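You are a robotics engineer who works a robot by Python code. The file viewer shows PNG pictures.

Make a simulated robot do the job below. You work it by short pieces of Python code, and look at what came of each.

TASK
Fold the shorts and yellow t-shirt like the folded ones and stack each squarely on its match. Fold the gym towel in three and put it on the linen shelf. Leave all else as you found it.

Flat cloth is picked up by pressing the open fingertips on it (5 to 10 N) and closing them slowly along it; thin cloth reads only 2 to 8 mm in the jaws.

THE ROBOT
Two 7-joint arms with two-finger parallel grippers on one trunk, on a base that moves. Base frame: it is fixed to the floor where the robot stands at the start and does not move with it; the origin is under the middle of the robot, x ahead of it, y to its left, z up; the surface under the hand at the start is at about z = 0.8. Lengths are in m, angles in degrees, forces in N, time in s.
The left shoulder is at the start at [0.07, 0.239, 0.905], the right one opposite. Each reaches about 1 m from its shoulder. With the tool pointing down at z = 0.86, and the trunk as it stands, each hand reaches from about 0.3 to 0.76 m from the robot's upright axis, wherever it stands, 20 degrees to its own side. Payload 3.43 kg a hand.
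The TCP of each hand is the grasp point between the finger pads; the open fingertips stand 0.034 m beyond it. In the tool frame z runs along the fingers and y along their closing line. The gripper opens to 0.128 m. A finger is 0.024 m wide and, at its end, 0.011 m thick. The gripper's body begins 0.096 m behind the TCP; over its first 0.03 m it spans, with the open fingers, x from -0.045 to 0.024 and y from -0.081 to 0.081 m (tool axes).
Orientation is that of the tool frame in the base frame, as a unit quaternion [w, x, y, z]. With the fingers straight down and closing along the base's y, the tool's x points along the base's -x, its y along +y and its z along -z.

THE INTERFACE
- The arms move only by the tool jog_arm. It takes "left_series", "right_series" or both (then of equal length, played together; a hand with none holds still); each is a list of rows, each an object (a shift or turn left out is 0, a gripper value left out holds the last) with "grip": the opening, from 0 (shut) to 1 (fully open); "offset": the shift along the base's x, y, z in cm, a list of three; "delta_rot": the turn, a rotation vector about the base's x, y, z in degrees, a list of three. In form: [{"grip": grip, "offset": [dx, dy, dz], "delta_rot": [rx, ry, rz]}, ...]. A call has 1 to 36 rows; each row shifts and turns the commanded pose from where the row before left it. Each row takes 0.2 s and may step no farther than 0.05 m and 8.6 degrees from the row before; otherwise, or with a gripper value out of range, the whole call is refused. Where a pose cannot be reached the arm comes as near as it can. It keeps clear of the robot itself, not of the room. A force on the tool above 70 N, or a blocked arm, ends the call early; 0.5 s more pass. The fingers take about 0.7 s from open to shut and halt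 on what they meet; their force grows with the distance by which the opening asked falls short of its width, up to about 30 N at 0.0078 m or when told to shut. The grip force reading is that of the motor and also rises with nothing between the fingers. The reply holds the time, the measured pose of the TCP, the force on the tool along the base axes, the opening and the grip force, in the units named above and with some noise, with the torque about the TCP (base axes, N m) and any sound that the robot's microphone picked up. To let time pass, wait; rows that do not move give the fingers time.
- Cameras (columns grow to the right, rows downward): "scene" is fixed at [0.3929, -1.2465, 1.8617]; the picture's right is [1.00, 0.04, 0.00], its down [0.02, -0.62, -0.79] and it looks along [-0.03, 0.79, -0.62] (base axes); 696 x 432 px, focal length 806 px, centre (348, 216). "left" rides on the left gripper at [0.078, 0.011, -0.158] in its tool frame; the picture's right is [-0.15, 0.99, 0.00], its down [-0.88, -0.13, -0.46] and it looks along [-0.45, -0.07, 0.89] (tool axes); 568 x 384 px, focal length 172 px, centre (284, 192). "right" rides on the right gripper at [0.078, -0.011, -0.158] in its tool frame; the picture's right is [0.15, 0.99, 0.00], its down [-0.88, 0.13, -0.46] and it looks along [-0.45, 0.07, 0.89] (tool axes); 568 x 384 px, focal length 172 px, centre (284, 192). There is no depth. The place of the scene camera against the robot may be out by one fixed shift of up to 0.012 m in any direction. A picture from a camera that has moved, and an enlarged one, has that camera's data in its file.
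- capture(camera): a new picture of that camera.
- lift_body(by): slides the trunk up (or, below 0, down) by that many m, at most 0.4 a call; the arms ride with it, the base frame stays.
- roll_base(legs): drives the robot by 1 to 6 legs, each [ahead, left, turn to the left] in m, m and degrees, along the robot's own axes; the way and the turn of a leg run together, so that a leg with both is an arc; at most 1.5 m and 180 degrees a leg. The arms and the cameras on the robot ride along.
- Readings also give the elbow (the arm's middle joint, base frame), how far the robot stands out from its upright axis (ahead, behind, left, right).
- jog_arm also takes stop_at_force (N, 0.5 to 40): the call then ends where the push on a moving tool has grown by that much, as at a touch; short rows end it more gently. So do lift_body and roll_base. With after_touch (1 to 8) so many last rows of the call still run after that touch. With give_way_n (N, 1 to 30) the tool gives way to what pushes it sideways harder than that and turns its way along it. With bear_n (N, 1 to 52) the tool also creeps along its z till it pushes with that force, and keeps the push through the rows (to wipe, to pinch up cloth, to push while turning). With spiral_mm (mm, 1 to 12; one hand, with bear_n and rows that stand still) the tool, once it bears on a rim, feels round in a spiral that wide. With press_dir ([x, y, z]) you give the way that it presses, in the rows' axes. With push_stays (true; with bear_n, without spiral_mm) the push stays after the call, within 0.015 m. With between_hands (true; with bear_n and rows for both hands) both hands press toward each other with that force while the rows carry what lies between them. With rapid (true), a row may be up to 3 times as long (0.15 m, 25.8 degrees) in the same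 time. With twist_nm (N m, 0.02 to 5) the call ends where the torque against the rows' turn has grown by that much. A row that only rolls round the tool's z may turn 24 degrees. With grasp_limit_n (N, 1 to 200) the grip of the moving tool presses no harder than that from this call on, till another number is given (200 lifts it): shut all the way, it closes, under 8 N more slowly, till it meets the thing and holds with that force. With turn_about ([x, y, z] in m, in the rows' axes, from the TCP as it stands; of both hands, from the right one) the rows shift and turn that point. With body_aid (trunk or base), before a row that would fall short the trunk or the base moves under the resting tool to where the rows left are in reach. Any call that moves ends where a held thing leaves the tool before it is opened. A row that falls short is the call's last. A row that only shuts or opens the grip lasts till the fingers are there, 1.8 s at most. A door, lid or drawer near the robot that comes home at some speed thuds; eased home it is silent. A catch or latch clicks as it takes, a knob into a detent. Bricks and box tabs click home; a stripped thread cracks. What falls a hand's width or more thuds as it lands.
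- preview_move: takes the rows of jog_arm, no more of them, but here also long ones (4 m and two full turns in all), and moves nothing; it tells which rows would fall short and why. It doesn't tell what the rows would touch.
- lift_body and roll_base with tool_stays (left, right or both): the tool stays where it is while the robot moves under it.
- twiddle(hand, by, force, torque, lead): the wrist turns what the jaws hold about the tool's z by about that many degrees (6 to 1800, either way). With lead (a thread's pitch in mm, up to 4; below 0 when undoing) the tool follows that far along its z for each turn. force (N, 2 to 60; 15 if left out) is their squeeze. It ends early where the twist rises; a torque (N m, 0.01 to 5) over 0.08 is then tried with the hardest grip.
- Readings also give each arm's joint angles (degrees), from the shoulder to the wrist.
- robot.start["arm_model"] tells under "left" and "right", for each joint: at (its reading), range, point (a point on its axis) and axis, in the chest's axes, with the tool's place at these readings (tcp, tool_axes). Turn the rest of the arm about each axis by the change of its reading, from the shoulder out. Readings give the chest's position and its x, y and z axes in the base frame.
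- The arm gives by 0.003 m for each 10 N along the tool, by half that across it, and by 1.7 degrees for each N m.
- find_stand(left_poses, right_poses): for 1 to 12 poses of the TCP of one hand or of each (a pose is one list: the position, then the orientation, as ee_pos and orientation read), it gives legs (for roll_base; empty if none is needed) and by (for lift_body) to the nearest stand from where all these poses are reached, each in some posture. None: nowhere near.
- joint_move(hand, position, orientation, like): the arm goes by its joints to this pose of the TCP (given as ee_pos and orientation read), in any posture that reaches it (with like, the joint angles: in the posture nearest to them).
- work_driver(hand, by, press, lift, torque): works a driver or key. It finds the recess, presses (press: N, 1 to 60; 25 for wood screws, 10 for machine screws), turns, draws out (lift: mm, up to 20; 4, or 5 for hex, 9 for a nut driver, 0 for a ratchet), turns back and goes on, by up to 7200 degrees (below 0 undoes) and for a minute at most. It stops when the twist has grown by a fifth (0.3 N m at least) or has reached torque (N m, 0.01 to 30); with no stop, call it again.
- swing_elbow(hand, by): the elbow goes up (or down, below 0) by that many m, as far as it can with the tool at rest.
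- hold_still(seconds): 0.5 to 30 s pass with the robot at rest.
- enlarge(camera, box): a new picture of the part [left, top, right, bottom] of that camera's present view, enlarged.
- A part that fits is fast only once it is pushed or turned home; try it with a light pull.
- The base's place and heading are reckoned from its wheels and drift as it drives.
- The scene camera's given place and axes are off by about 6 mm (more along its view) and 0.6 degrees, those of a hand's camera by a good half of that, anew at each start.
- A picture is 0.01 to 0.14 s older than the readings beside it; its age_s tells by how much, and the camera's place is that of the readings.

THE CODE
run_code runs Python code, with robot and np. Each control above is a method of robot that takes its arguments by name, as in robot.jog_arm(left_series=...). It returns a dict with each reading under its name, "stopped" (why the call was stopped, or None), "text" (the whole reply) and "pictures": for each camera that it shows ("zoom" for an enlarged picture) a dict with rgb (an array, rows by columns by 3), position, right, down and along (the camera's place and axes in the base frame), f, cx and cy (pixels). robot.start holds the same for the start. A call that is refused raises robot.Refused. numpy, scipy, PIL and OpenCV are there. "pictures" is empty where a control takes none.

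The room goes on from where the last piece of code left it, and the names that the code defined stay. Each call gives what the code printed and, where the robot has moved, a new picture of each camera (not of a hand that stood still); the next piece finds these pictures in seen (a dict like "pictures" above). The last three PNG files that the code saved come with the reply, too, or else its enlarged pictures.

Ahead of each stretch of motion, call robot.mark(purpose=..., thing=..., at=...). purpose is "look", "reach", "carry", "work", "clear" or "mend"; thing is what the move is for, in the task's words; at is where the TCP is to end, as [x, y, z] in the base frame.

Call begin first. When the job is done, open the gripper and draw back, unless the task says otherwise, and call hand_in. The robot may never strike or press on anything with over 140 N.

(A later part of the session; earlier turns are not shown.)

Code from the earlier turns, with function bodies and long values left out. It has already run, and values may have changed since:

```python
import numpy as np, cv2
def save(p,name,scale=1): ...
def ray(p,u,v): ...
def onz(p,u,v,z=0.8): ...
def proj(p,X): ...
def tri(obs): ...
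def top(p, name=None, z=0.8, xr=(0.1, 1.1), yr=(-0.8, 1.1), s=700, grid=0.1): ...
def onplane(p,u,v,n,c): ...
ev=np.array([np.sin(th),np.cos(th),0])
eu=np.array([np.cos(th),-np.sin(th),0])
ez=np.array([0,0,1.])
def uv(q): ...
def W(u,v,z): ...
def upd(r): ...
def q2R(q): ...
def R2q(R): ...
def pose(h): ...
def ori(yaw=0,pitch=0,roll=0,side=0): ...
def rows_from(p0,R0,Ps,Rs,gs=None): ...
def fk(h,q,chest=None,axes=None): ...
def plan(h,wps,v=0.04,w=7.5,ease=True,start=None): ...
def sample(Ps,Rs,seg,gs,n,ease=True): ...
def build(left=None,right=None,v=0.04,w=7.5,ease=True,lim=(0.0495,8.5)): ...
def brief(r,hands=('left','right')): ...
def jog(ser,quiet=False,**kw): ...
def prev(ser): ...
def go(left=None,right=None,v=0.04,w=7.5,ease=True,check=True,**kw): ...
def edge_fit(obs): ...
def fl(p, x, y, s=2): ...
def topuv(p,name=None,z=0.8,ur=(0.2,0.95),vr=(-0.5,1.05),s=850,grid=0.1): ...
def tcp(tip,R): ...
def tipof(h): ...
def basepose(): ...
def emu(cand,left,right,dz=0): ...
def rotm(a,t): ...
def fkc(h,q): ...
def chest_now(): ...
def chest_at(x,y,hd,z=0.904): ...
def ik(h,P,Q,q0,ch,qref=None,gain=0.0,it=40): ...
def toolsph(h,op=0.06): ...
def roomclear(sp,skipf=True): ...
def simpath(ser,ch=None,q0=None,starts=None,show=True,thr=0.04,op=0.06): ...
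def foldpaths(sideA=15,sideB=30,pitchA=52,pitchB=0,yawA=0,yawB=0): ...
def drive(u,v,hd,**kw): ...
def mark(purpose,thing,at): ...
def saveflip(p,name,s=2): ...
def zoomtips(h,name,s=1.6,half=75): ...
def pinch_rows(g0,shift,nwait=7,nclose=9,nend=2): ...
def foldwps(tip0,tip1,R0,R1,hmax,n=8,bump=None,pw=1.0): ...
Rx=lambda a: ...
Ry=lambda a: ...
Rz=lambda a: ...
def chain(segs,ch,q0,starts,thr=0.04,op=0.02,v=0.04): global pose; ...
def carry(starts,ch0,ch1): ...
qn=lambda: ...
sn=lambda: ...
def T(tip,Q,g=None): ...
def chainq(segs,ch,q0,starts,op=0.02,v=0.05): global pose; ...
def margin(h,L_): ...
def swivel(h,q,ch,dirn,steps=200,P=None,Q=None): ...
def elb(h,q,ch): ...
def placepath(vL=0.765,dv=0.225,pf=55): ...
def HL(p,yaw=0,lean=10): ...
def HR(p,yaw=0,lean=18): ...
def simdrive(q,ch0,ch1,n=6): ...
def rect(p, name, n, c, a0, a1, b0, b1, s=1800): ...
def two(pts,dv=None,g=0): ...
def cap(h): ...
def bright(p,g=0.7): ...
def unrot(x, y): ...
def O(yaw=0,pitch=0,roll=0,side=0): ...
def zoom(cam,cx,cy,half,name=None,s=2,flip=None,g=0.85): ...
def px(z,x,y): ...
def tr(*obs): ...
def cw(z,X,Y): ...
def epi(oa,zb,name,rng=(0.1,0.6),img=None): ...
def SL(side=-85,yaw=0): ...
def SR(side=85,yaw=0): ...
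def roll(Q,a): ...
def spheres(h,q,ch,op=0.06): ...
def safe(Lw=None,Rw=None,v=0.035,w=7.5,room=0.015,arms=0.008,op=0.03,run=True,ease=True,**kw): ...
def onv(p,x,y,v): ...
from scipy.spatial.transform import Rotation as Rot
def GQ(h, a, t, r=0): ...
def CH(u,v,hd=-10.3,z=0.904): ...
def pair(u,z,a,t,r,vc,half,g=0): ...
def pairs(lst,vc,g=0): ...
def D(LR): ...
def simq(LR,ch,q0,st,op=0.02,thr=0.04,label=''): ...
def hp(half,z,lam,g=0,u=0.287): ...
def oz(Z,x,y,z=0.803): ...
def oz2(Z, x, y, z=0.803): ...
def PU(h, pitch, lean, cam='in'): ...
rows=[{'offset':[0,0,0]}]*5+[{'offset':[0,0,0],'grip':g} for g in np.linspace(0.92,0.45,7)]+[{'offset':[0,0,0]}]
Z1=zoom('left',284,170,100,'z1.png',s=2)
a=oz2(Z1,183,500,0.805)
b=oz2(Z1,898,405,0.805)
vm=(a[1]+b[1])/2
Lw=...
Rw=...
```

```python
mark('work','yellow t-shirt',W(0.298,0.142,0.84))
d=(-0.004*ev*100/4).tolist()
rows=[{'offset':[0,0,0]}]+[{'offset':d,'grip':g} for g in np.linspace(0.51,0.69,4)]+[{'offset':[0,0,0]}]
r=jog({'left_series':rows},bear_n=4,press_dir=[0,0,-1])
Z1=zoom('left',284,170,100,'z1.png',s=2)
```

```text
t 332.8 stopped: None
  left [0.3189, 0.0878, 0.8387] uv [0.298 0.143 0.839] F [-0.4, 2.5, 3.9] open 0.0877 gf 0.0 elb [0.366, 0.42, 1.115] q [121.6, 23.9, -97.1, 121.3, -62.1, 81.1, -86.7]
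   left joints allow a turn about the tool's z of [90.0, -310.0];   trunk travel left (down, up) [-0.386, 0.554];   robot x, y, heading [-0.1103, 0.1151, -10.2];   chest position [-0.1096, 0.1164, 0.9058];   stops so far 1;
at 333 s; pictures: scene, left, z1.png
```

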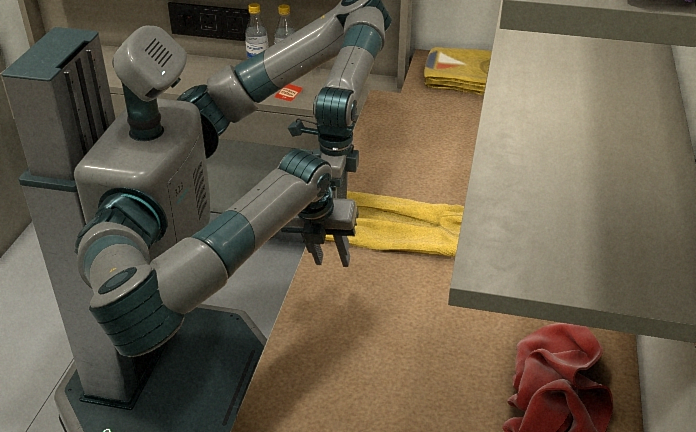

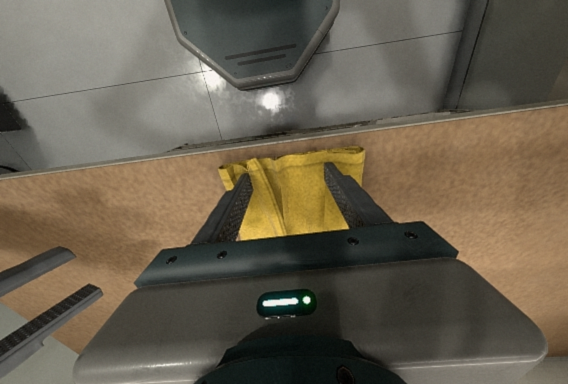

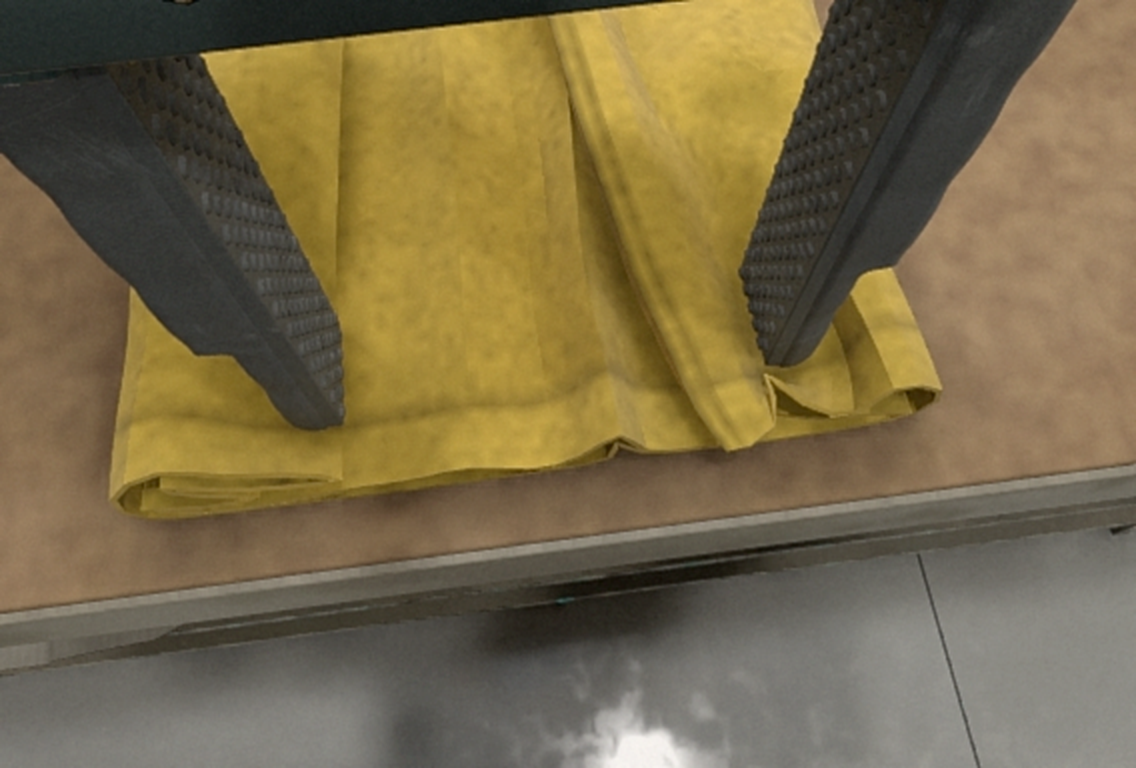

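```python
a=oz2(Z1,110,497,0.805);b=oz2(Z1,941,390,0.805);vm=(a[1]+b[1])/2;print(a,b,vm,a[1]-b[1])
mark('reach','yellow t-shirt',W(0.285,vm,0.86))
Lw=[T(W(0.298,0.147,0.836),O(yaw=8,side=-2),0.69),T(W(0.295,0.195,0.858),O(yaw=45,side=-10),0.5),T(W(0.286,vm+0.060,0.845),PU('left',8,20),0.31)]
Rw=[T(W(0.33,-0.06,0.878),PU('right',6,20),0.31),T(W(0.31,-0.01,0.868),PU('right',7,20),0.31),T(W(0.286,vm-0.060,0.845),PU('right',8,20),0.31)]
r=safe(Lw,Rw,v=0.04,room=0.0,arms=0.01,op=0.05)
Z1=zoom('left',284,150,90,'z1.png',s=2,flip=False)
Z2=zoom('right',284,150,90,'z2.png',s=2,flip=False)
```

```text
[0.28  0.239 0.805] [0.277 0.069 0.805] 0.154 0.16999999999999998
clear: {} arms 0.046 13 ikerr {'left': np.float64(0.0), 'right': np.float64(0.0)}
  end q left [ 136.   48. -108.  134.  -61.   61.  -11.]
  end q right [ 133.   30. -104.  130.  -64.   55.    3.]
rows 14 margins {'left': (10, 4), 'right': (14, 4)}
t 336.6 stopped: None
  left [0.3181, 0.1716, 0.8752] uv [0.282 0.226 0.875] F [0.1, 0.7, 0.0] open 0.0413 gf 0.2 elb [0.273, 0.593, 1.12] q [135.4, 48.0, -107.1, 134.7, -61.0, 61.9, -9.9]
  right [0.2918, 0.0317, 0.8773] uv [0.281 0.083 0.877] F [-0.4, -0.9, -0.7] open 0.0394 gf 0.0 elb [0.16, -0.361, 1.172] q [134.4, 29.4, -104.7, 129.7, -63.0, 54.4, 2.8]
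   left joints allow a turn about the tool's z of [170.0, -210.0];   right joints allow a turn about the tool's z of [230.0, -180.0];   trunk travel left (down, up) [-0.386, 0.554];   robot x, y, heading [-0.1103, 0.115, -10.2];   chest position [-0.1095, 0.1174, 0.9054];   stops so far 1;
at 337 s; pictures: scene, right, left, z1.png, z2.png
```

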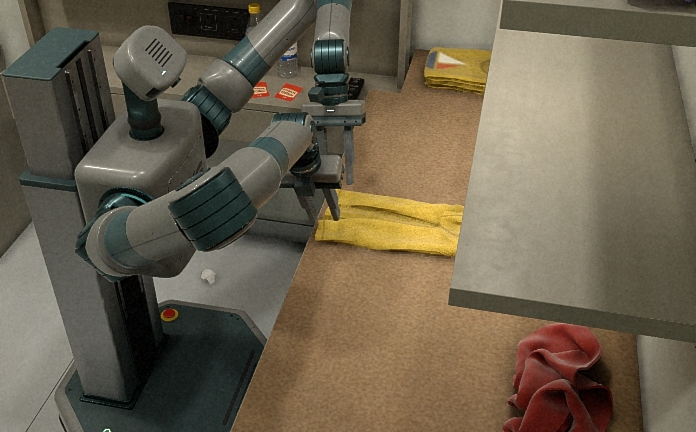

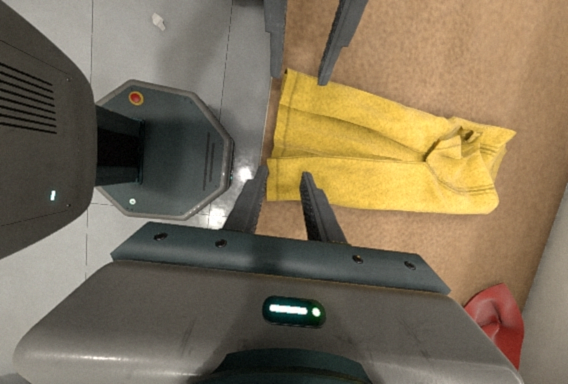

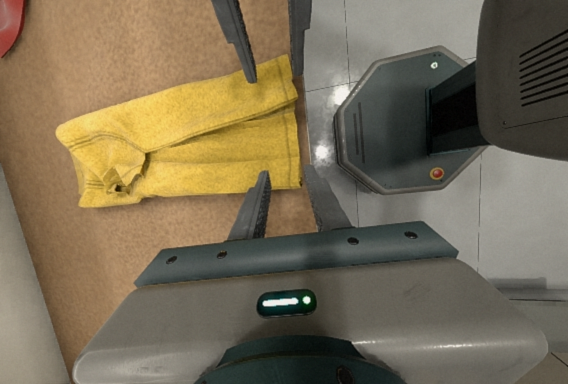

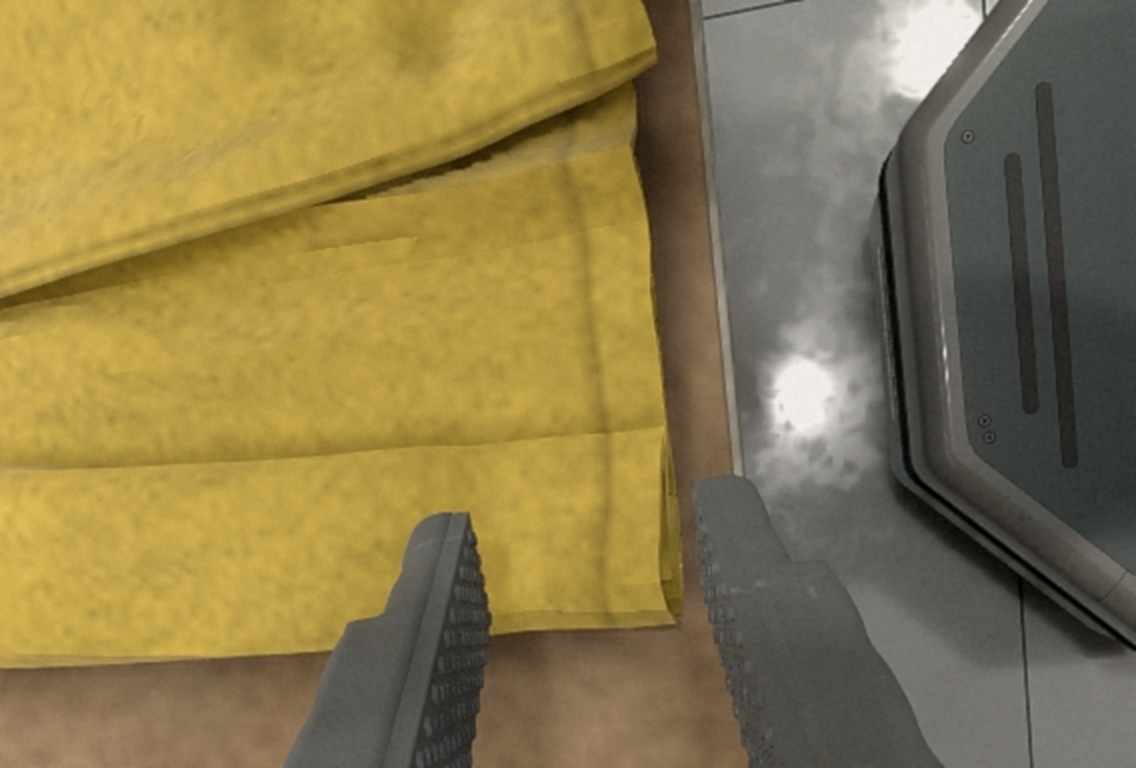

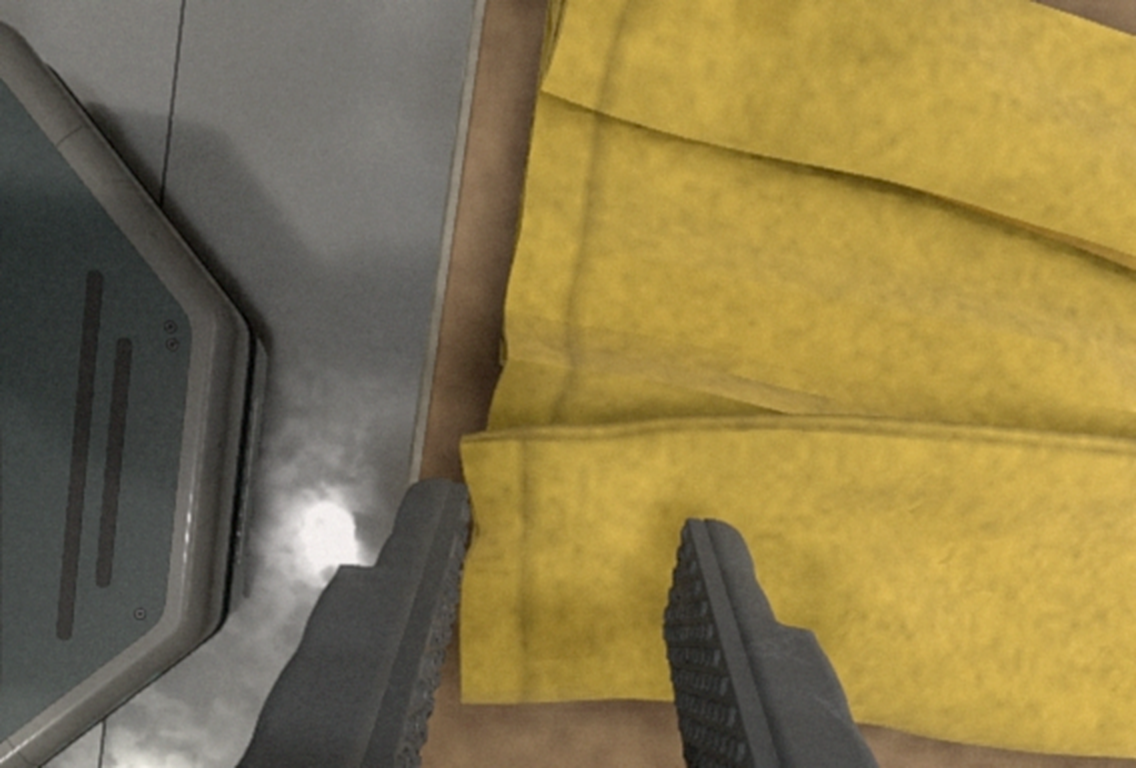

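```python
print('L',oz2(Z1,680,618,0.802),oz2(Z1,665,427,0.806),oz2(Z1,742,470,0.80))
print('R',oz2(Z2,462,703,0.805),oz2(Z2,462,438,0.81),oz2(Z2,410,480,0.80))
topuv(cap('left'),'t2.png',z=0.808,ur=(0.22,0.76),vr=(-0.05,0.35),s=1800,grid=0.05)
topuv(cap('right'),'t.png',z=0.808,ur=(0.22,0.76),vr=(-0.05,0.35),s=1800,grid=0.05)
```

```text
L [0.272 0.233 0.802] [0.269 0.191 0.806] [0.254 0.202 0.8  ]
R [0.273 0.056 0.805] [0.266 0.116 0.81 ] [0.256 0.105 0.8  ]
at 337 s; pictures: t2.png, t.png
```

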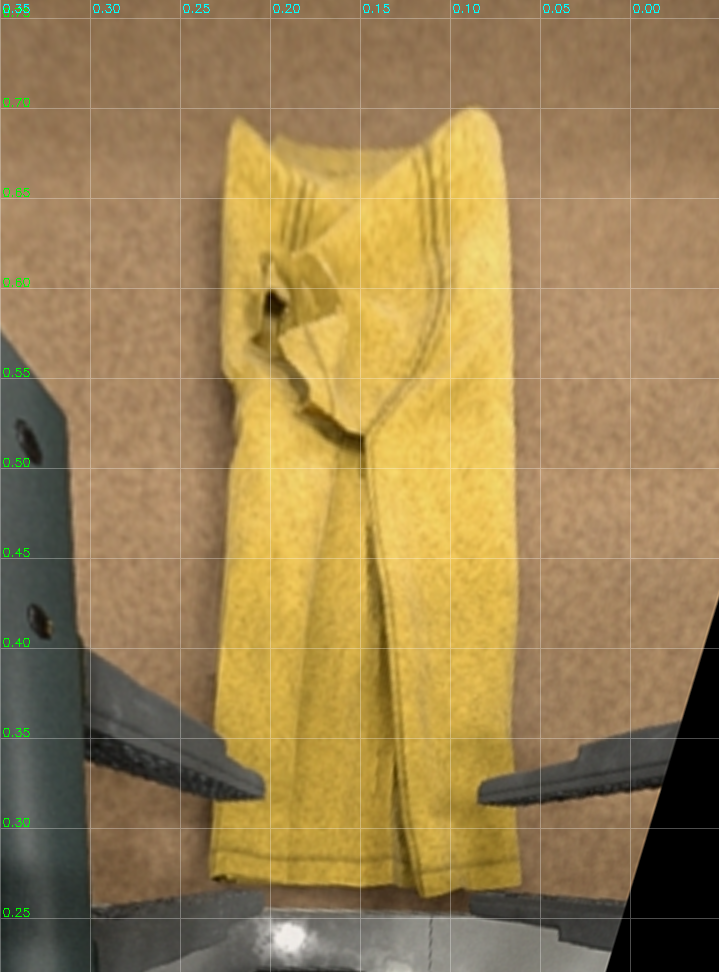

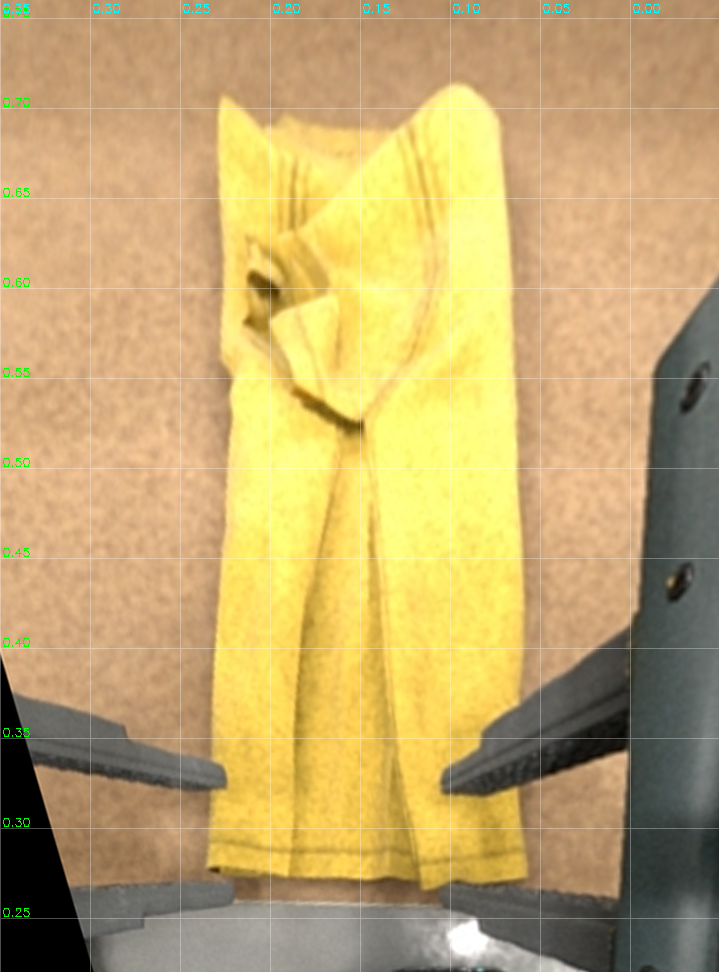

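```python
vm=0.146
mark('reach','yellow t-shirt',W(0.295,vm,0.836))
r=safe([T(W(0.285,vm+0.058,0.815),PU('left',8,20),0.31)],[T(W(0.284,vm-0.058,0.815),PU('right',8,20),0.31)],v=0.02,room=-0.01,arms=0.01,op=0.04,quiet=True)
r=jog({'left_series':pinch_rows(0.31,0.014*eu,nwait=6),'right_series':pinch_rows(0.31,0.014*eu,nwait=6)},bear_n=7,press_dir=[0,0,-1])
print(uv(tipof('left')),uv(tipof('right')))
Z1=zoom('left',284,160,55,'z1.png',s=1.6,flip=False)
Z2=zoom('right',284,160,55,'z2.png',s=1.6,flip=False)
```

```text
clear: {} arms 0.042 1 ikerr {'left': np.float64(0.0), 'right': np.float64(0.0)}
  end q left [ 133.   46. -109.  137.  -66.   58.   -7.]
  end q right [ 133.   30. -108.  133.  -69.   51.    5.]
rows 2 margins {'left': (7, 4), 'right': (11, 4)}
t 341.7 stopped: None
  left [0.3262, 0.1587, 0.8396] uv [0.293 0.214 0.84 ] F [-4.5, 1.4, 8.5] open 0.0045 gf 30.1 elb [0.293, 0.578, 1.111] q [131.8, 45.9, -110.0, 135.9, -67.8, 57.6, -7.0]
  right [0.3012, 0.0218, 0.8383] uv [0.292 0.075 0.838] F [-4.3, 1.0, 5.7] open 0.0045 gf 8.2 elb [0.175, -0.368, 1.15] q [130.6, 29.9, -107.9, 131.7, -70.2, 51.7, 4.2]
   left joints allow a turn about the tool's z of [170.0, -200.0];   right joints allow a turn about the tool's z of [230.0, -180.0];   trunk travel left (down, up) [-0.386, 0.554];   robot x, y, heading [-0.1104, 0.115, -10.2];   chest position [-0.111, 0.1174, 0.9059];   stops so far 1;
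[0.297 0.203 0.808] [0.297 0.087 0.807]
at 342 s; pictures: scene, right, left, z1.png, z2.png
```

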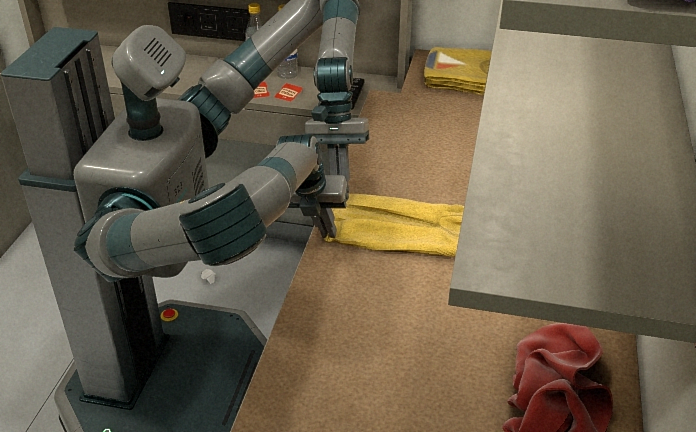

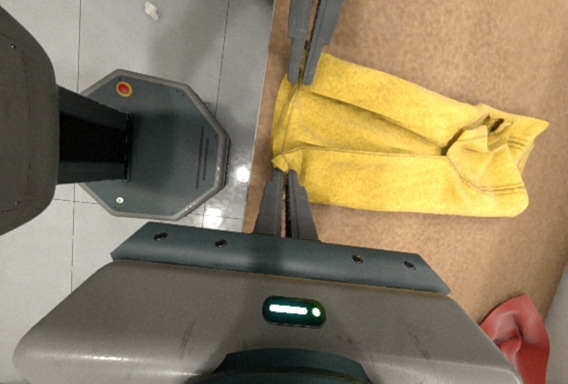

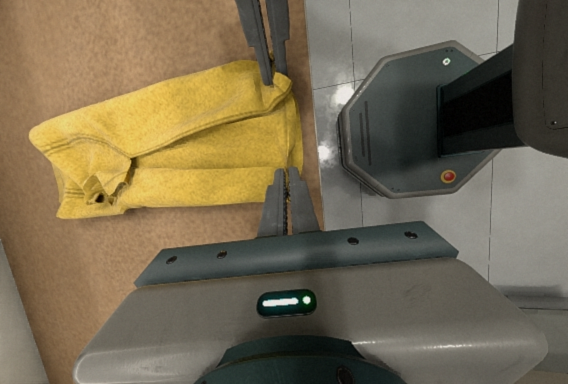

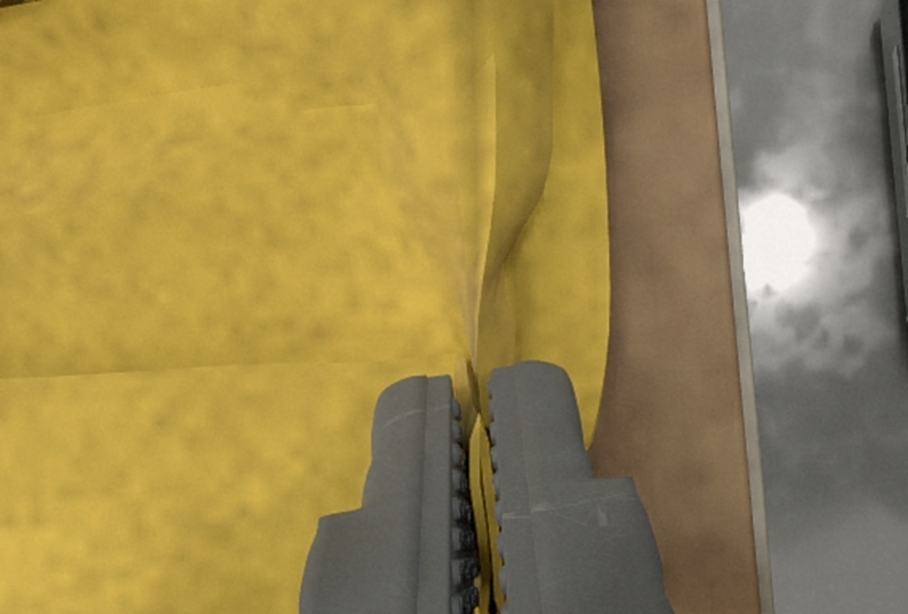

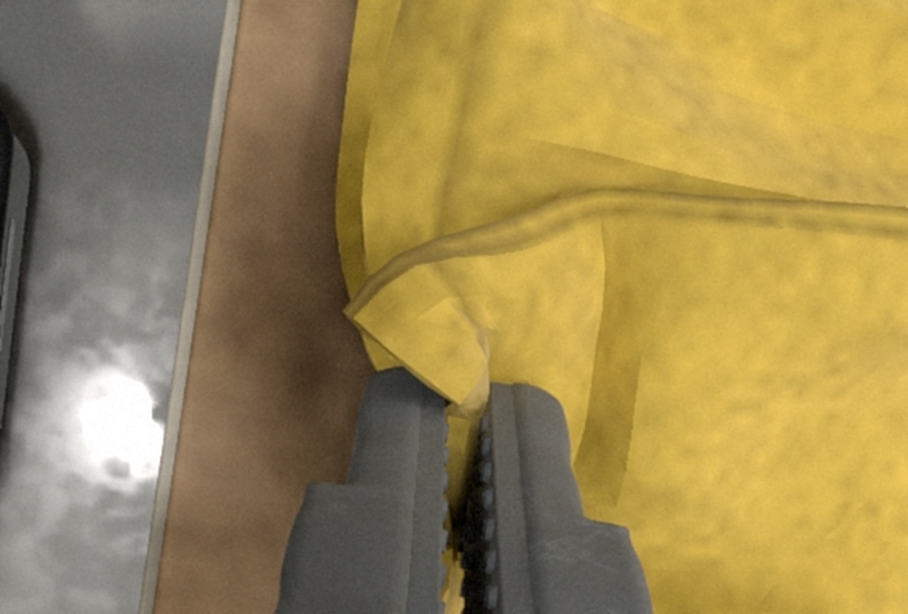

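```python
def cp(lst,half=0.06,g=0):
    L=[];R=[]
    for (u,z,p,lean) in lst:
        L.append(T(W(u,vm+half,z),PU('left',p,lean),g));R.append(T(W(u,vm-half,z),PU('right',p,lean),g))
    return L,R
mark('work','yellow t-shirt',W(0.655,vm,0.855))
Lw,Rw=cp([(0.303,0.84,8,20),(0.335,0.895,8,20),(0.40,0.945,10,20)])
r=safe(Lw,Rw,v=0.025,room=0.0,arms=0.01,op=0.01)
Z1=zoom('scene',385,205,70,'z1.png',s=1.6)
```

```text
clear: {} arms 0.044 0 ikerr {'left': np.float64(0.0), 'right': np.float64(0.0)}
  end q left [ 134.   40. -104.  107.  -54.   73.  -27.]
  end q right [ 132.   29. -101.  104.  -55.   69.  -19.]
rows 9 margins {'left': (10, 4), 'right': (14, 4)}
t 344.1 stopped: None
  left [0.428, 0.143, 0.9732] uv [0.396 0.217 0.973] F [0.1, 1.5, -1.1] open 0.0042 gf 30.2 elb [0.295, 0.546, 1.141] q [133.8, 40.7, -102.8, 108.2, -54.2, 73.7, -26.1]
  right [0.4019, 0.0016, 0.9732] uv [0.395 0.073 0.973] F [-0.4, 0.0, -1.8] open 0.0042 gf 7.1 elb [0.171, -0.359, 1.164] q [132.1, 28.9, -100.1, 105.3, -56.0, 69.4, -17.6]
   left joints allow a turn about the tool's z of [160.0, -230.0];   right joints allow a turn about the tool's z of [230.0, -160.0];   trunk travel left (down, up) [-0.386, 0.554];   robot x, y, heading [-0.1104, 0.115, -10.2];   chest position [-0.1091, 0.1172, 0.906];   stops so far 1;
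at 344 s; pictures: scene, right, left, z1.png
```

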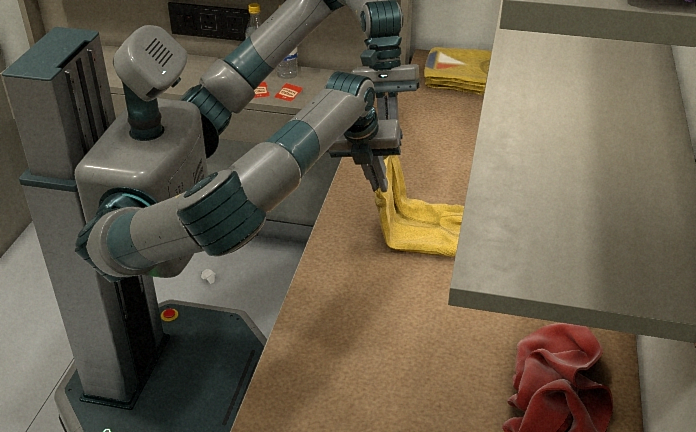

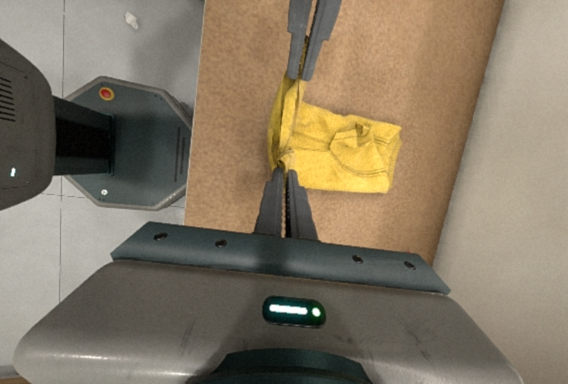

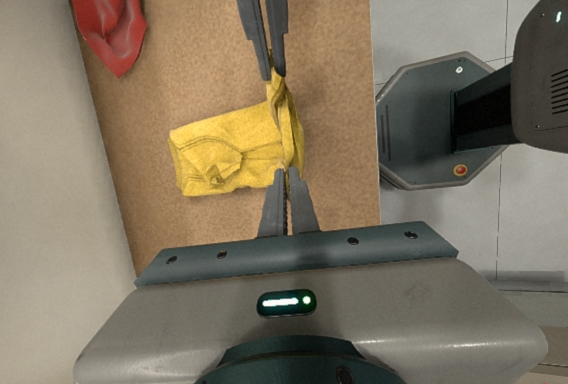

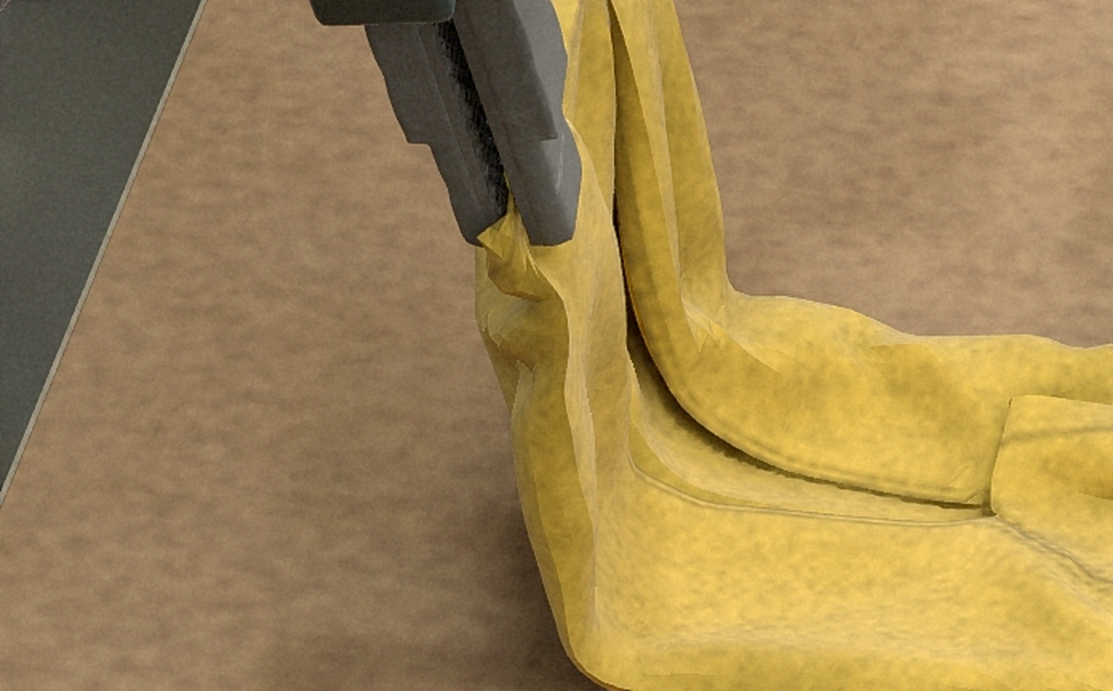

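```python
pr=cap('right');pl=cap('left')
print(tr((dict(pr,flip=False,s=1),388,192),(dict(pl,flip=False,s=1),170,131)),tr((dict(pr,flip=False,s=1),402,127),(dict(pl,flip=False,s=1),184,195)))
Lw,Rw=cp([(0.48,0.96,16,21),(0.56,0.935,24,22),(0.625,0.88,26,23),(0.655,0.828,22,24)])
r=safe(Lw,Rw,v=0.022,room=0.008,arms=0.01,op=0.01)
Z1=zoom('scene',430,225,55,'z1.png',s=1.6)
topuv(cap('left'),'t2.png',z=0.815,ur=(0.4,0.76),vr=(-0.05,0.35),s=2200,grid=0.05)
topuv(cap('right'),'t.png',z=0.815,ur=(0.4,0.76),vr=(-0.05,0.35),s=2200,grid=0.05)
```

```text
(array([0.67 , 0.078, 0.821]), array([0.004, 0.004])) (array([0.667, 0.22 , 0.824]), array([0.004, 0.004]))
clear: {('left', 'shelf'): (0.014, 'row', 11, 'sph', 27), ('right', 'shelf'): (0.014, 'row', 11, 'sph', 27)} arms 0.048 0 ikerr {'left': np.float64(0.0), 'right': np.float64(0.0)}
  end q left [ 112.   30. -105.   77.  -67.   59.  -52.]
  end q right [ 111.   21. -104.   74.  -70.   57.  -44.]
rows 15 margins {'left': (37, 1), 'right': (39, 1)}
t 347.7 stopped: None
  left [0.6717, 0.1014, 0.8565] uv [0.643 0.22  0.857] F [0.0, 0.7, 0.4] open 0.0042 gf 30.0 elb [0.385, 0.468, 1.047] q [112.8, 31.1, -105.9, 78.7, -67.9, 58.1, -50.3]
  right [0.6457, -0.043, 0.857] uv [0.643 0.073 0.857] F [-0.5, -0.3, -1.2] open 0.0042 gf 6.6 elb [0.271, -0.321, 1.051] q [111.7, 21.0, -104.1, 75.2, -70.5, 57.4, -42.6]
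   left joints allow a turn about the tool's z of [120.0, -250.0];   right joints allow a turn about the tool's z of [240.0, -130.0];   trunk travel left (down, up) [-0.386, 0.554];   robot x, y, heading [-0.1103, 0.115, -10.2];   chest position [-0.108, 0.117, 0.9064];   stops so far 1;
at 349 s; pictures: scene, right, left, z1.png, t2.png, t.png
```

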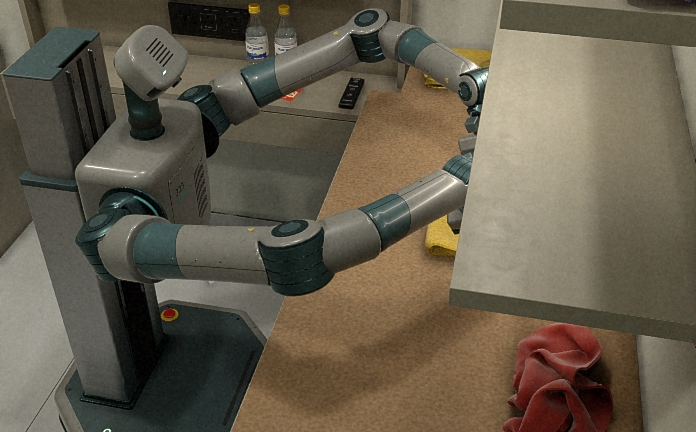

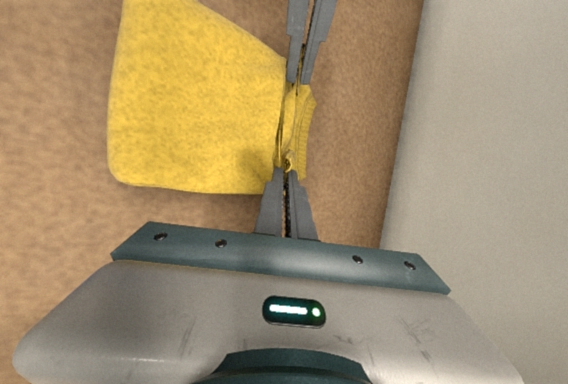

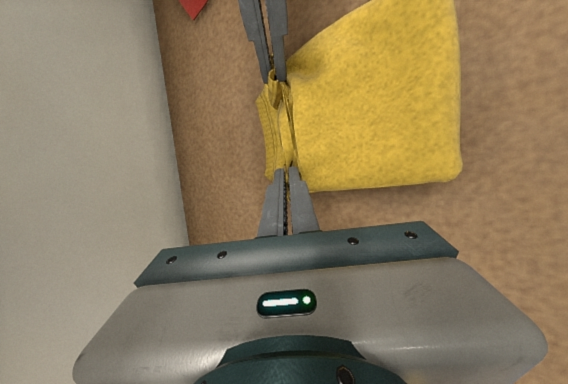

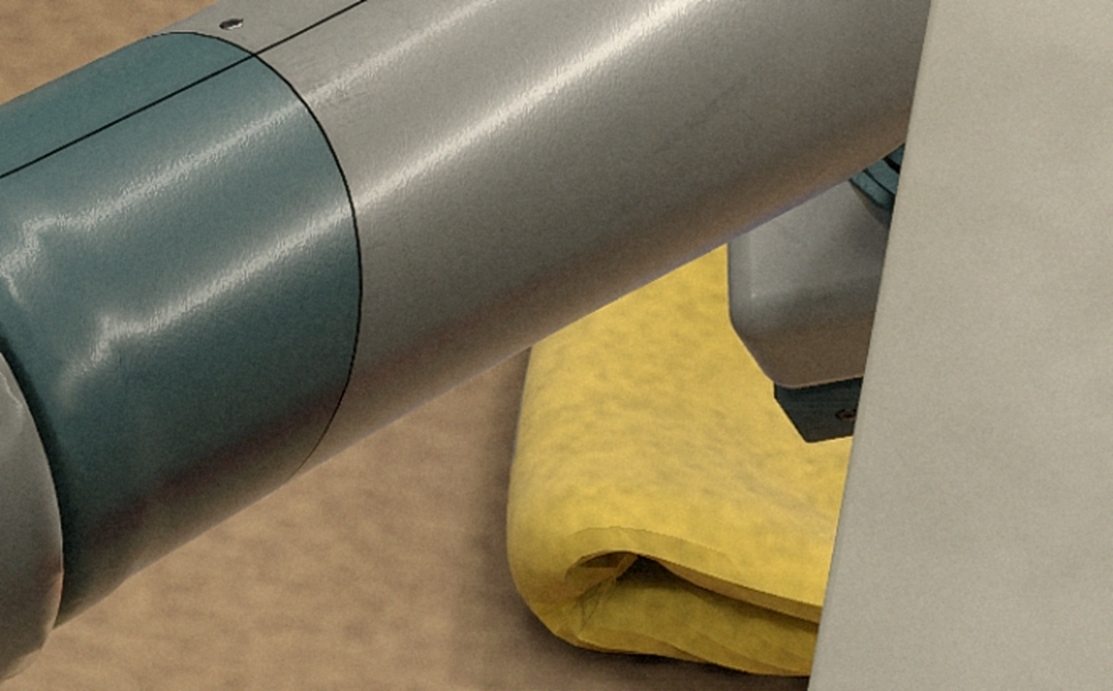

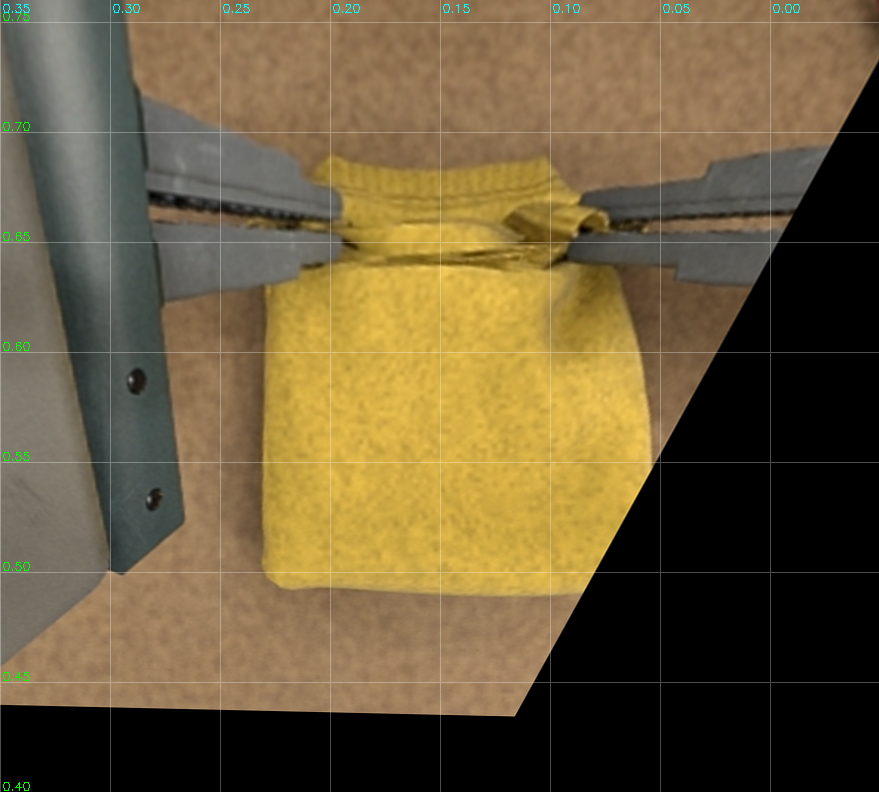

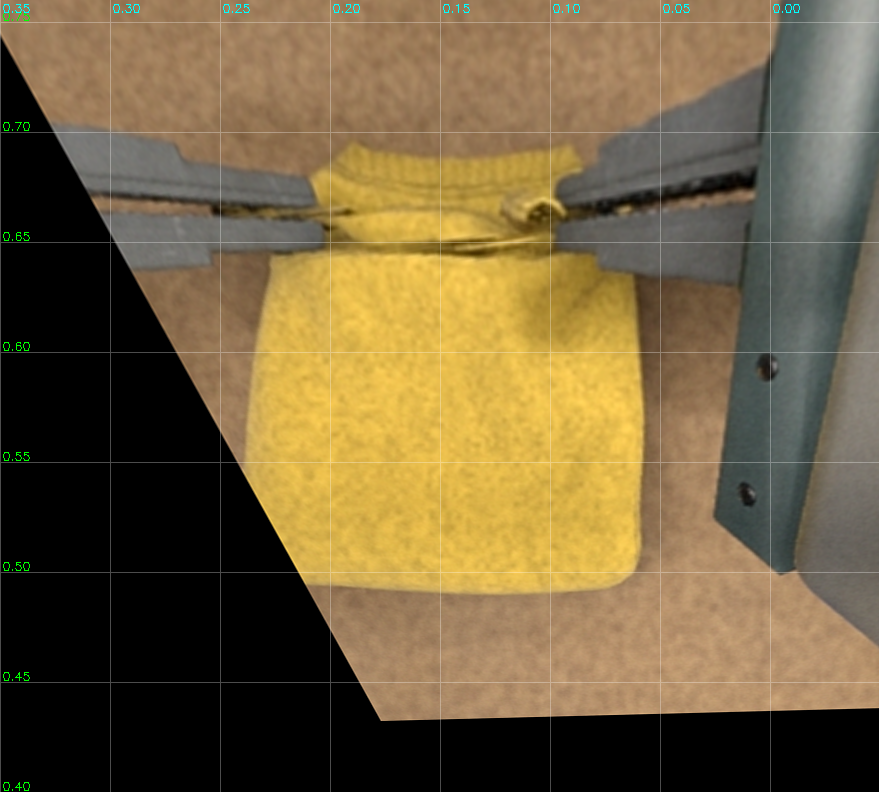

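```python
def PV(cam,pitch,side,yaw=0):
    base=O(yaw=-90*cam)   # cam=+1: camera toward +v
    return Rot.from_rotvec(np.radians(yaw)*ez)*Rot.from_rotvec(-np.radians(pitch)*ev)*Rot.from_rotvec(np.radians(side)*eu)*base
print([uv(PV(1,0,10).as_matrix()[:,i]).round(2).tolist() for i in range(3)])
ch=chest_now();q0=qn();st0=sn()
lam=10
q,st=simq(([T(W(0.64,0.22,0.855),PV(-1,38,-24),0.2),T(W(0.55,0.2,0.89),PV(-1,25,-15),0.4),T(W(0.50,0.146,0.86),PV(-1,14,-lam),0.4),T(W(0.50,0.146,0.81),PV(-1,14,-lam),0.4)],
          [T(W(0.64,0.07,0.855),PV(1,38,24),0.2),T(W(0.52,-0.05,0.90),PV(1,25,20),0.2),T(W(0.42,-0.16,0.92),PV(1,15,15),0.2)]),ch,q0,st0)
hold=[T(W(0.42,-0.16,0.92),PV(1,15,15),0.2)]
q,st=simq(([T(W(0.50,0.146,0.88),PV(-1,12,-lam),0),T(W(0.49,0.17,1.0),PV(-1,10,-lam),0),T(W(0.46,0.25,1.06),PV(-1,5,-lam,25),0),T(W(0.44,0.42,1.07),PV(-1,0,-lam,80),0),T(W(0.45,0.6,1.07),PV(-1,-15,-lam,135),0),T(W(0.5,0.78,1.07),PV(1,40,lam,-10),0),T(W(0.55,0.85,1.06),PV(1,55,lam,0),0)],hold),ch,q,st)
q,st=simq(([T(W(0.615,0.85,1.05),PV(1,62,lam),0),T(W(0.58,0.85,0.99),PV(1,55,lam),0),T(W(0.49,0.85,0.91),PV(1,40,lam),0),T(W(0.41,0.85,0.85),PV(1,22,lam),0)],hold),ch,q,st,thr=0.08)
```

```text
[[-0.0, 0.98, 0.17], [1.0, 0.0, 0.0], [0.0, 0.17, -0.98]]
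 | l n12 e0.000 mg(34, 3) j6 q[124, 25, -113, 101, -71, 64, -21] el[0.19, 0.53, 1.12] | r n12 e0.000 mg(34, 1) j8 q[136, 55, -109, 110, -62, 79, -39] el[0.22, -0.44, 1.1] arms0.08 {'l:shelf': (0.036, 0, 27), 'r:shelf': (0.035, 0, 27)}
 | l n35 e0.000 mg(10, 1) j7 q[154, 67, -134, 65, -81, 59, 86] el[-0.09, 0.72, 1.06] | r n35 e0.000 mg(34, 1) j0 q[136, 55, -109, 110, -62, 79, -39] el[0.22, -0.44, 1.1] arms0.20 {'l:shelf': (0.033, 3, 10), 'l:tv': (0.009, 34, 43), 'l:board': (0.024, 33, 28)}
 | l n9 e0.000 mg(11, 3) j8 q[155, 81, -135, 81, -94, 88, 88] el[-0.14, 0.74, 0.98] | r n9 e0.000 mg(34, 1) j0 q[136, 55, -109, 110, -62, 79, -39] el[0.22, -0.44, 1.1] arms0.33 {'l:shelf': (0.04, 1, 23), 'l:lwall': (0.06, 0, 28), 'l:tv': (-0.011, 7, 45), 'l:board': (-0.016, 8, 28)}
at 349 s; pictures: none, as the robot has not moved
```

```python
qA,stA=simq(([T(W(0.64,0.22,0.855),PV(-1,38,-24),0.2),T(W(0.55,0.2,0.89),PV(-1,25,-20),0.4),T(W(0.50,0.146,0.86),PV(-1,14,-18),0.4),T(W(0.50,0.146,0.81),PV(-1,14,-18),0.4),T(W(0.49,0.17,1.0),PV(-1,10,-18),0),T(W(0.46,0.25,1.06),PV(-1,5,-18,25),0)],
          [T(W(0.64,0.07,0.855),PV(1,38,24),0.2),T(W(0.52,-0.05,0.90),PV(1,25,20),0.2),T(W(0.42,-0.16,0.92),PV(1,15,15),0.2)]),ch,q0,st0)
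for lam in [18,26]:
  for (ub,vb,hd,zc) in [(-0.129,0.093,-10.3,0.905),(-0.06,0.03,-10.3,0.905),(-0.06,0.03,15,0.905),(-0.02,0.0,15,0.98)]:
    print('==',lam,ub,vb,hd,zc)
    ch1=CH(ub,vb,hd,zc); st=carry(stA,ch,ch1); q=qA
    p=st['right'][0];hold=[(p,st['right'][1],0.2)]
    q,st=simq(([T(W(0.44,0.42,1.07),PV(-1,0,-lam,80),0),T(W(0.45,0.6,1.07),PV(-1,-15,-lam,135),0),T(W(0.5,0.78,1.07),PV(1,40,lam,-10),0),T(W(0.55,0.85,1.06),PV(1,55,lam,0),0)],None),ch1,q,st)
    q,st=simq(([T(W(0.615,0.85,1.05),PV(1,62,lam),0),T(W(0.58,0.85,0.99),PV(1,52,lam),0),T(W(0.49,0.85,0.91),PV(1,33,lam),0),T(W(0.41,0.85,0.85),PV(1,12,lam),0)],None),ch1,q,st,thr=0.07)
```

```text
| l n21 e0.000 mg(26, 6) j6 q[141, 33, -107, 83, -49, 89, -16] el[0.08, 0.57, 1.2] | r n21 e0.000 mg(34, 4) j5 q[136, 55, -108, 110, -62, 80, -38] el[0.22, -0.44, 1.09] arms0.05 {'l:shelf': (0.032, 14, 10), 'r:shelf': (0.033, 0, 27)}
== 18 -0.129 0.093 -10.3 0.905
 | l n25 e0.000 mg(10, 1) j8 q[153, 68, -131, 71, -95, 61, 98] el[-0.09, 0.72, 1.06] arms0.17 {'l:tv': (0.025, 24, 45), 'l:board': (0.031, 24, 28)}
 | l n10 e0.000 mg(11, 3) j8 q[148, 74, -136, 79, -97, 92, 90] el[-0.1, 0.73, 1.01] arms0.33 {'l:shelf': (0.033, 1, 23), 'l:tv': (0.009, 7, 46), 'l:board': (0.028, 7, 28)}
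== 18 -0.06 0.03 -10.3 0.905
 | l n25 e0.000 mg(8, 6) j8 q[152, 77, -117, 69, -100, 70, 87] el[-0.04, 0.68, 1.01] arms0.18 {'l:shelf': (0.021, 0, 10), 'l:board': (0.031, 24, 28)}
 | l n10 e0.000 mg(14, 6) j8 q[149, 84, -125, 78, -106, 101, 79] el[-0.07, 0.69, 0.96] arms0.33 {'l:shelf': (0.033, 1, 23), 'l:tv': (0.044, 6, 44), 'l:board': (0.028, 7, 28)}
== 18 -0.06 0.03 15 0.905
 | l n21 e0.000 mg(13, 3) j8 q[132, 37, -134, 48, -54, 44, 75] el[-0.06, 0.61, 1.13] arms0.13 {'l:board': (0.031, 20, 28)}
 | l n10 e0.000 mg(10, 3) j6 q[127, 40, -136, 59, -71, 72, 76] el[-0.07, 0.63, 1.09] arms0.33 {'l:shelf': (0.033, 1, 23), 'l:tv': (0.064, 6, 43), 'l:board': (0.028, 7, 28)}
== 18 -0.02 0.0 15 0.98
 | l n21 e0.000 mg(12, 3) j8 q[131, 46, -134, 60, -61, 37, 78] el[-0.07, 0.62, 1.17] arms0.16 {'l:board': (0.031, 20, 28)}
 | l n10 e0.000 mg(10, 3) j6 q[124, 48, -136, 66, -77, 66, 78] el[-0.07, 0.63, 1.13] arms0.33 {'l:shelf': (0.033, 1, 23), 'l:tv': (0.063, 7, 43), 'l:board': (0.028, 7, 28)}
== 26 -0.129 0.093 -10.3 0.905
 | l n25 e0.000 mg(10, 1) j7 q[151, 68, -128, 76, -108, 64, 108] el[-0.08, 0.72, 1.06] arms0.17 {'l:tv': (0.029, 24, 46)}
 | l n10 e0.000 mg(11, 3) j7 q[148, 74, -135, 86, -105, 93, 96] el[-0.1, 0.73, 1.01] arms0.33 {'l:shelf': (0.023, 1, 23), 'l:tv': (0.013, 7, 46), 'l:board': (0.05, 7, 28)}
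== 26 -0.06 0.03 -10.3 0.905
 | l n25 e0.000 mg(9, 6) j8 q[150, 77, -116, 76, -111, 71, 96] el[-0.04, 0.69, 1.0] arms0.18 {'l:shelf': (0.022, 0, 10)}
 | l n10 e0.000 mg(14, 6) j8 q[148, 86, -123, 86, -114, 101, 84] el[-0.07, 0.69, 0.95] arms0.33 {'l:shelf': (0.023, 1, 23), 'l:tv': (0.052, 7, 46), 'l:board': (0.05, 7, 28)}
== 26 -0.06 0.03 15 0.905
 | l n21 e0.000 mg(11, 3) j7 q[134, 37, -136, 56, -71, 40, 94] el[-0.07, 0.61, 1.14] arms0.13 {}
 | l n10 e0.000 mg(11, 3) j6 q[128, 41, -136, 68, -82, 70, 86] el[-0.08, 0.63, 1.1] arms0.33 {'l:shelf': (0.023, 1, 23), 'l:board': (0.05, 7, 28)}
== 26 -0.02 0.0 15 0.98
 | l n21 e0.000 mg(11, 3) j8 q[133, 46, -135, 67, -83, 35, 100] el[-0.08, 0.61, 1.18] arms0.16 {}
 | l n10 e0.000 mg(11, 3) j6 q[125, 49, -136, 74, -89, 65, 89] el[-0.08, 0.63, 1.13] arms0.33 {'l:shelf': (0.023, 1, 23), 'l:board': (0.05, 7, 28)}
at 349 s; pictures: none, as the robot has not moved
```

```python
mark('clear','yellow t-shirt',W(0.66,vm,0.88))
Lw,Rw=cp([(0.657,0.832,25,24)],g=0.18)
r=safe(Lw,Rw,v=0.004,room=0.008,arms=0.01,op=0.025,quiet=True)
L1,R1=cp([(0.683,0.836,31,24),(0.675,0.862,41,24)],g=0.18)
L1+=[T(W(0.60,0.215,0.895),PV(-1,34,-23),0.3),T(W(0.52,0.18,0.89),PV(-1,18,-22),0.45),T(W(0.505,vm+0.0,0.875),PV(-1,14,-22),0.5)]
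R1+=[T(W(0.59,0.03,0.90),PV(1,34,23),0.2),T(W(0.47,-0.10,0.92),PV(1,22,18),0.2),T(W(0.36,-0.22,0.93),PV(1,12,12),0.2)]
mark('reach','yellow t-shirt',W(0.50,vm,0.9))
r=safe(L1,R1,v=0.03,room=0.008,arms=0.01,op=0.05)
Z1=zoom('scene',435,225,55,'z1.png',s=1.6)
topuv(cap('left'),'t2.png',z=0.815,ur=(0.4,0.76),vr=(-0.05,0.35),s=2200,grid=0.05)
Z2=zoom('right',380,60,70,'z2.png',s=1.8,flip=False)
```

```text
clear: {('left', 'shelf'): (0.035, 'row', 0, 'sph', 27), ('right', 'shelf'): (0.035, 'row', 0, 'sph', 27)} arms 0.077 0 ikerr {'left': np.float64(0.0), 'right': np.float64(0.0)}
  end q left [ 113.   31. -106.   80.  -70.   56.  -50.]
  end q right [ 112.   22. -105.   77.  -73.   55.  -42.]
rows 1 margins {'left': (41, 3), 'right': (42, 3)}
clear: {('left', 'shelf'): (0.038, 'row', 0, 'sph', 27), ('right', 'shelf'): (0.039, 'row', 0, 'sph', 27)} arms 0.077 1 ikerr {'left': np.float64(0.0), 'right': np.float64(0.0)}
  end q left [ 124.   31. -107.   98.  -63.   62.  -30.]
  end q right [ 143.   63. -111.  114.  -59.   89.  -40.]
rows 18 margins {'left': (37, 3), 'right': (26, 6)}
t 355.5 stopped: None
  left [0.5175, 0.0674, 0.9059] uv [0.497 0.159 0.906] F [-0.1, 1.1, -0.2] open 0.0643 gf 0.0 elb [0.349, 0.479, 1.113] q [124.3, 31.7, -106.5, 99.0, -63.6, 62.4, -29.6]
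  right [0.3071, -0.2864, 0.9625] uv [ 0.353 -0.227  0.963] F [0.3, -0.3, -1.0] open 0.0262 gf 0.1 elb [-0.011, -0.516, 1.08] q [143.3, 62.5, -110.0, 113.7, -58.6, 88.7, -40.0]
   left joints allow a turn about the tool's z of [150.0, -230.0];   right joints allow a turn about the tool's z of [220.0, -140.0];   trunk travel left (down, up) [-0.386, 0.554];   robot x, y, heading [-0.1103, 0.115, -10.2];   chest position [-0.1094, 0.1161, 0.9058];   stops so far 1;
at 356 s; pictures: scene, right, left, z1.png, t2.png, z2.png
```

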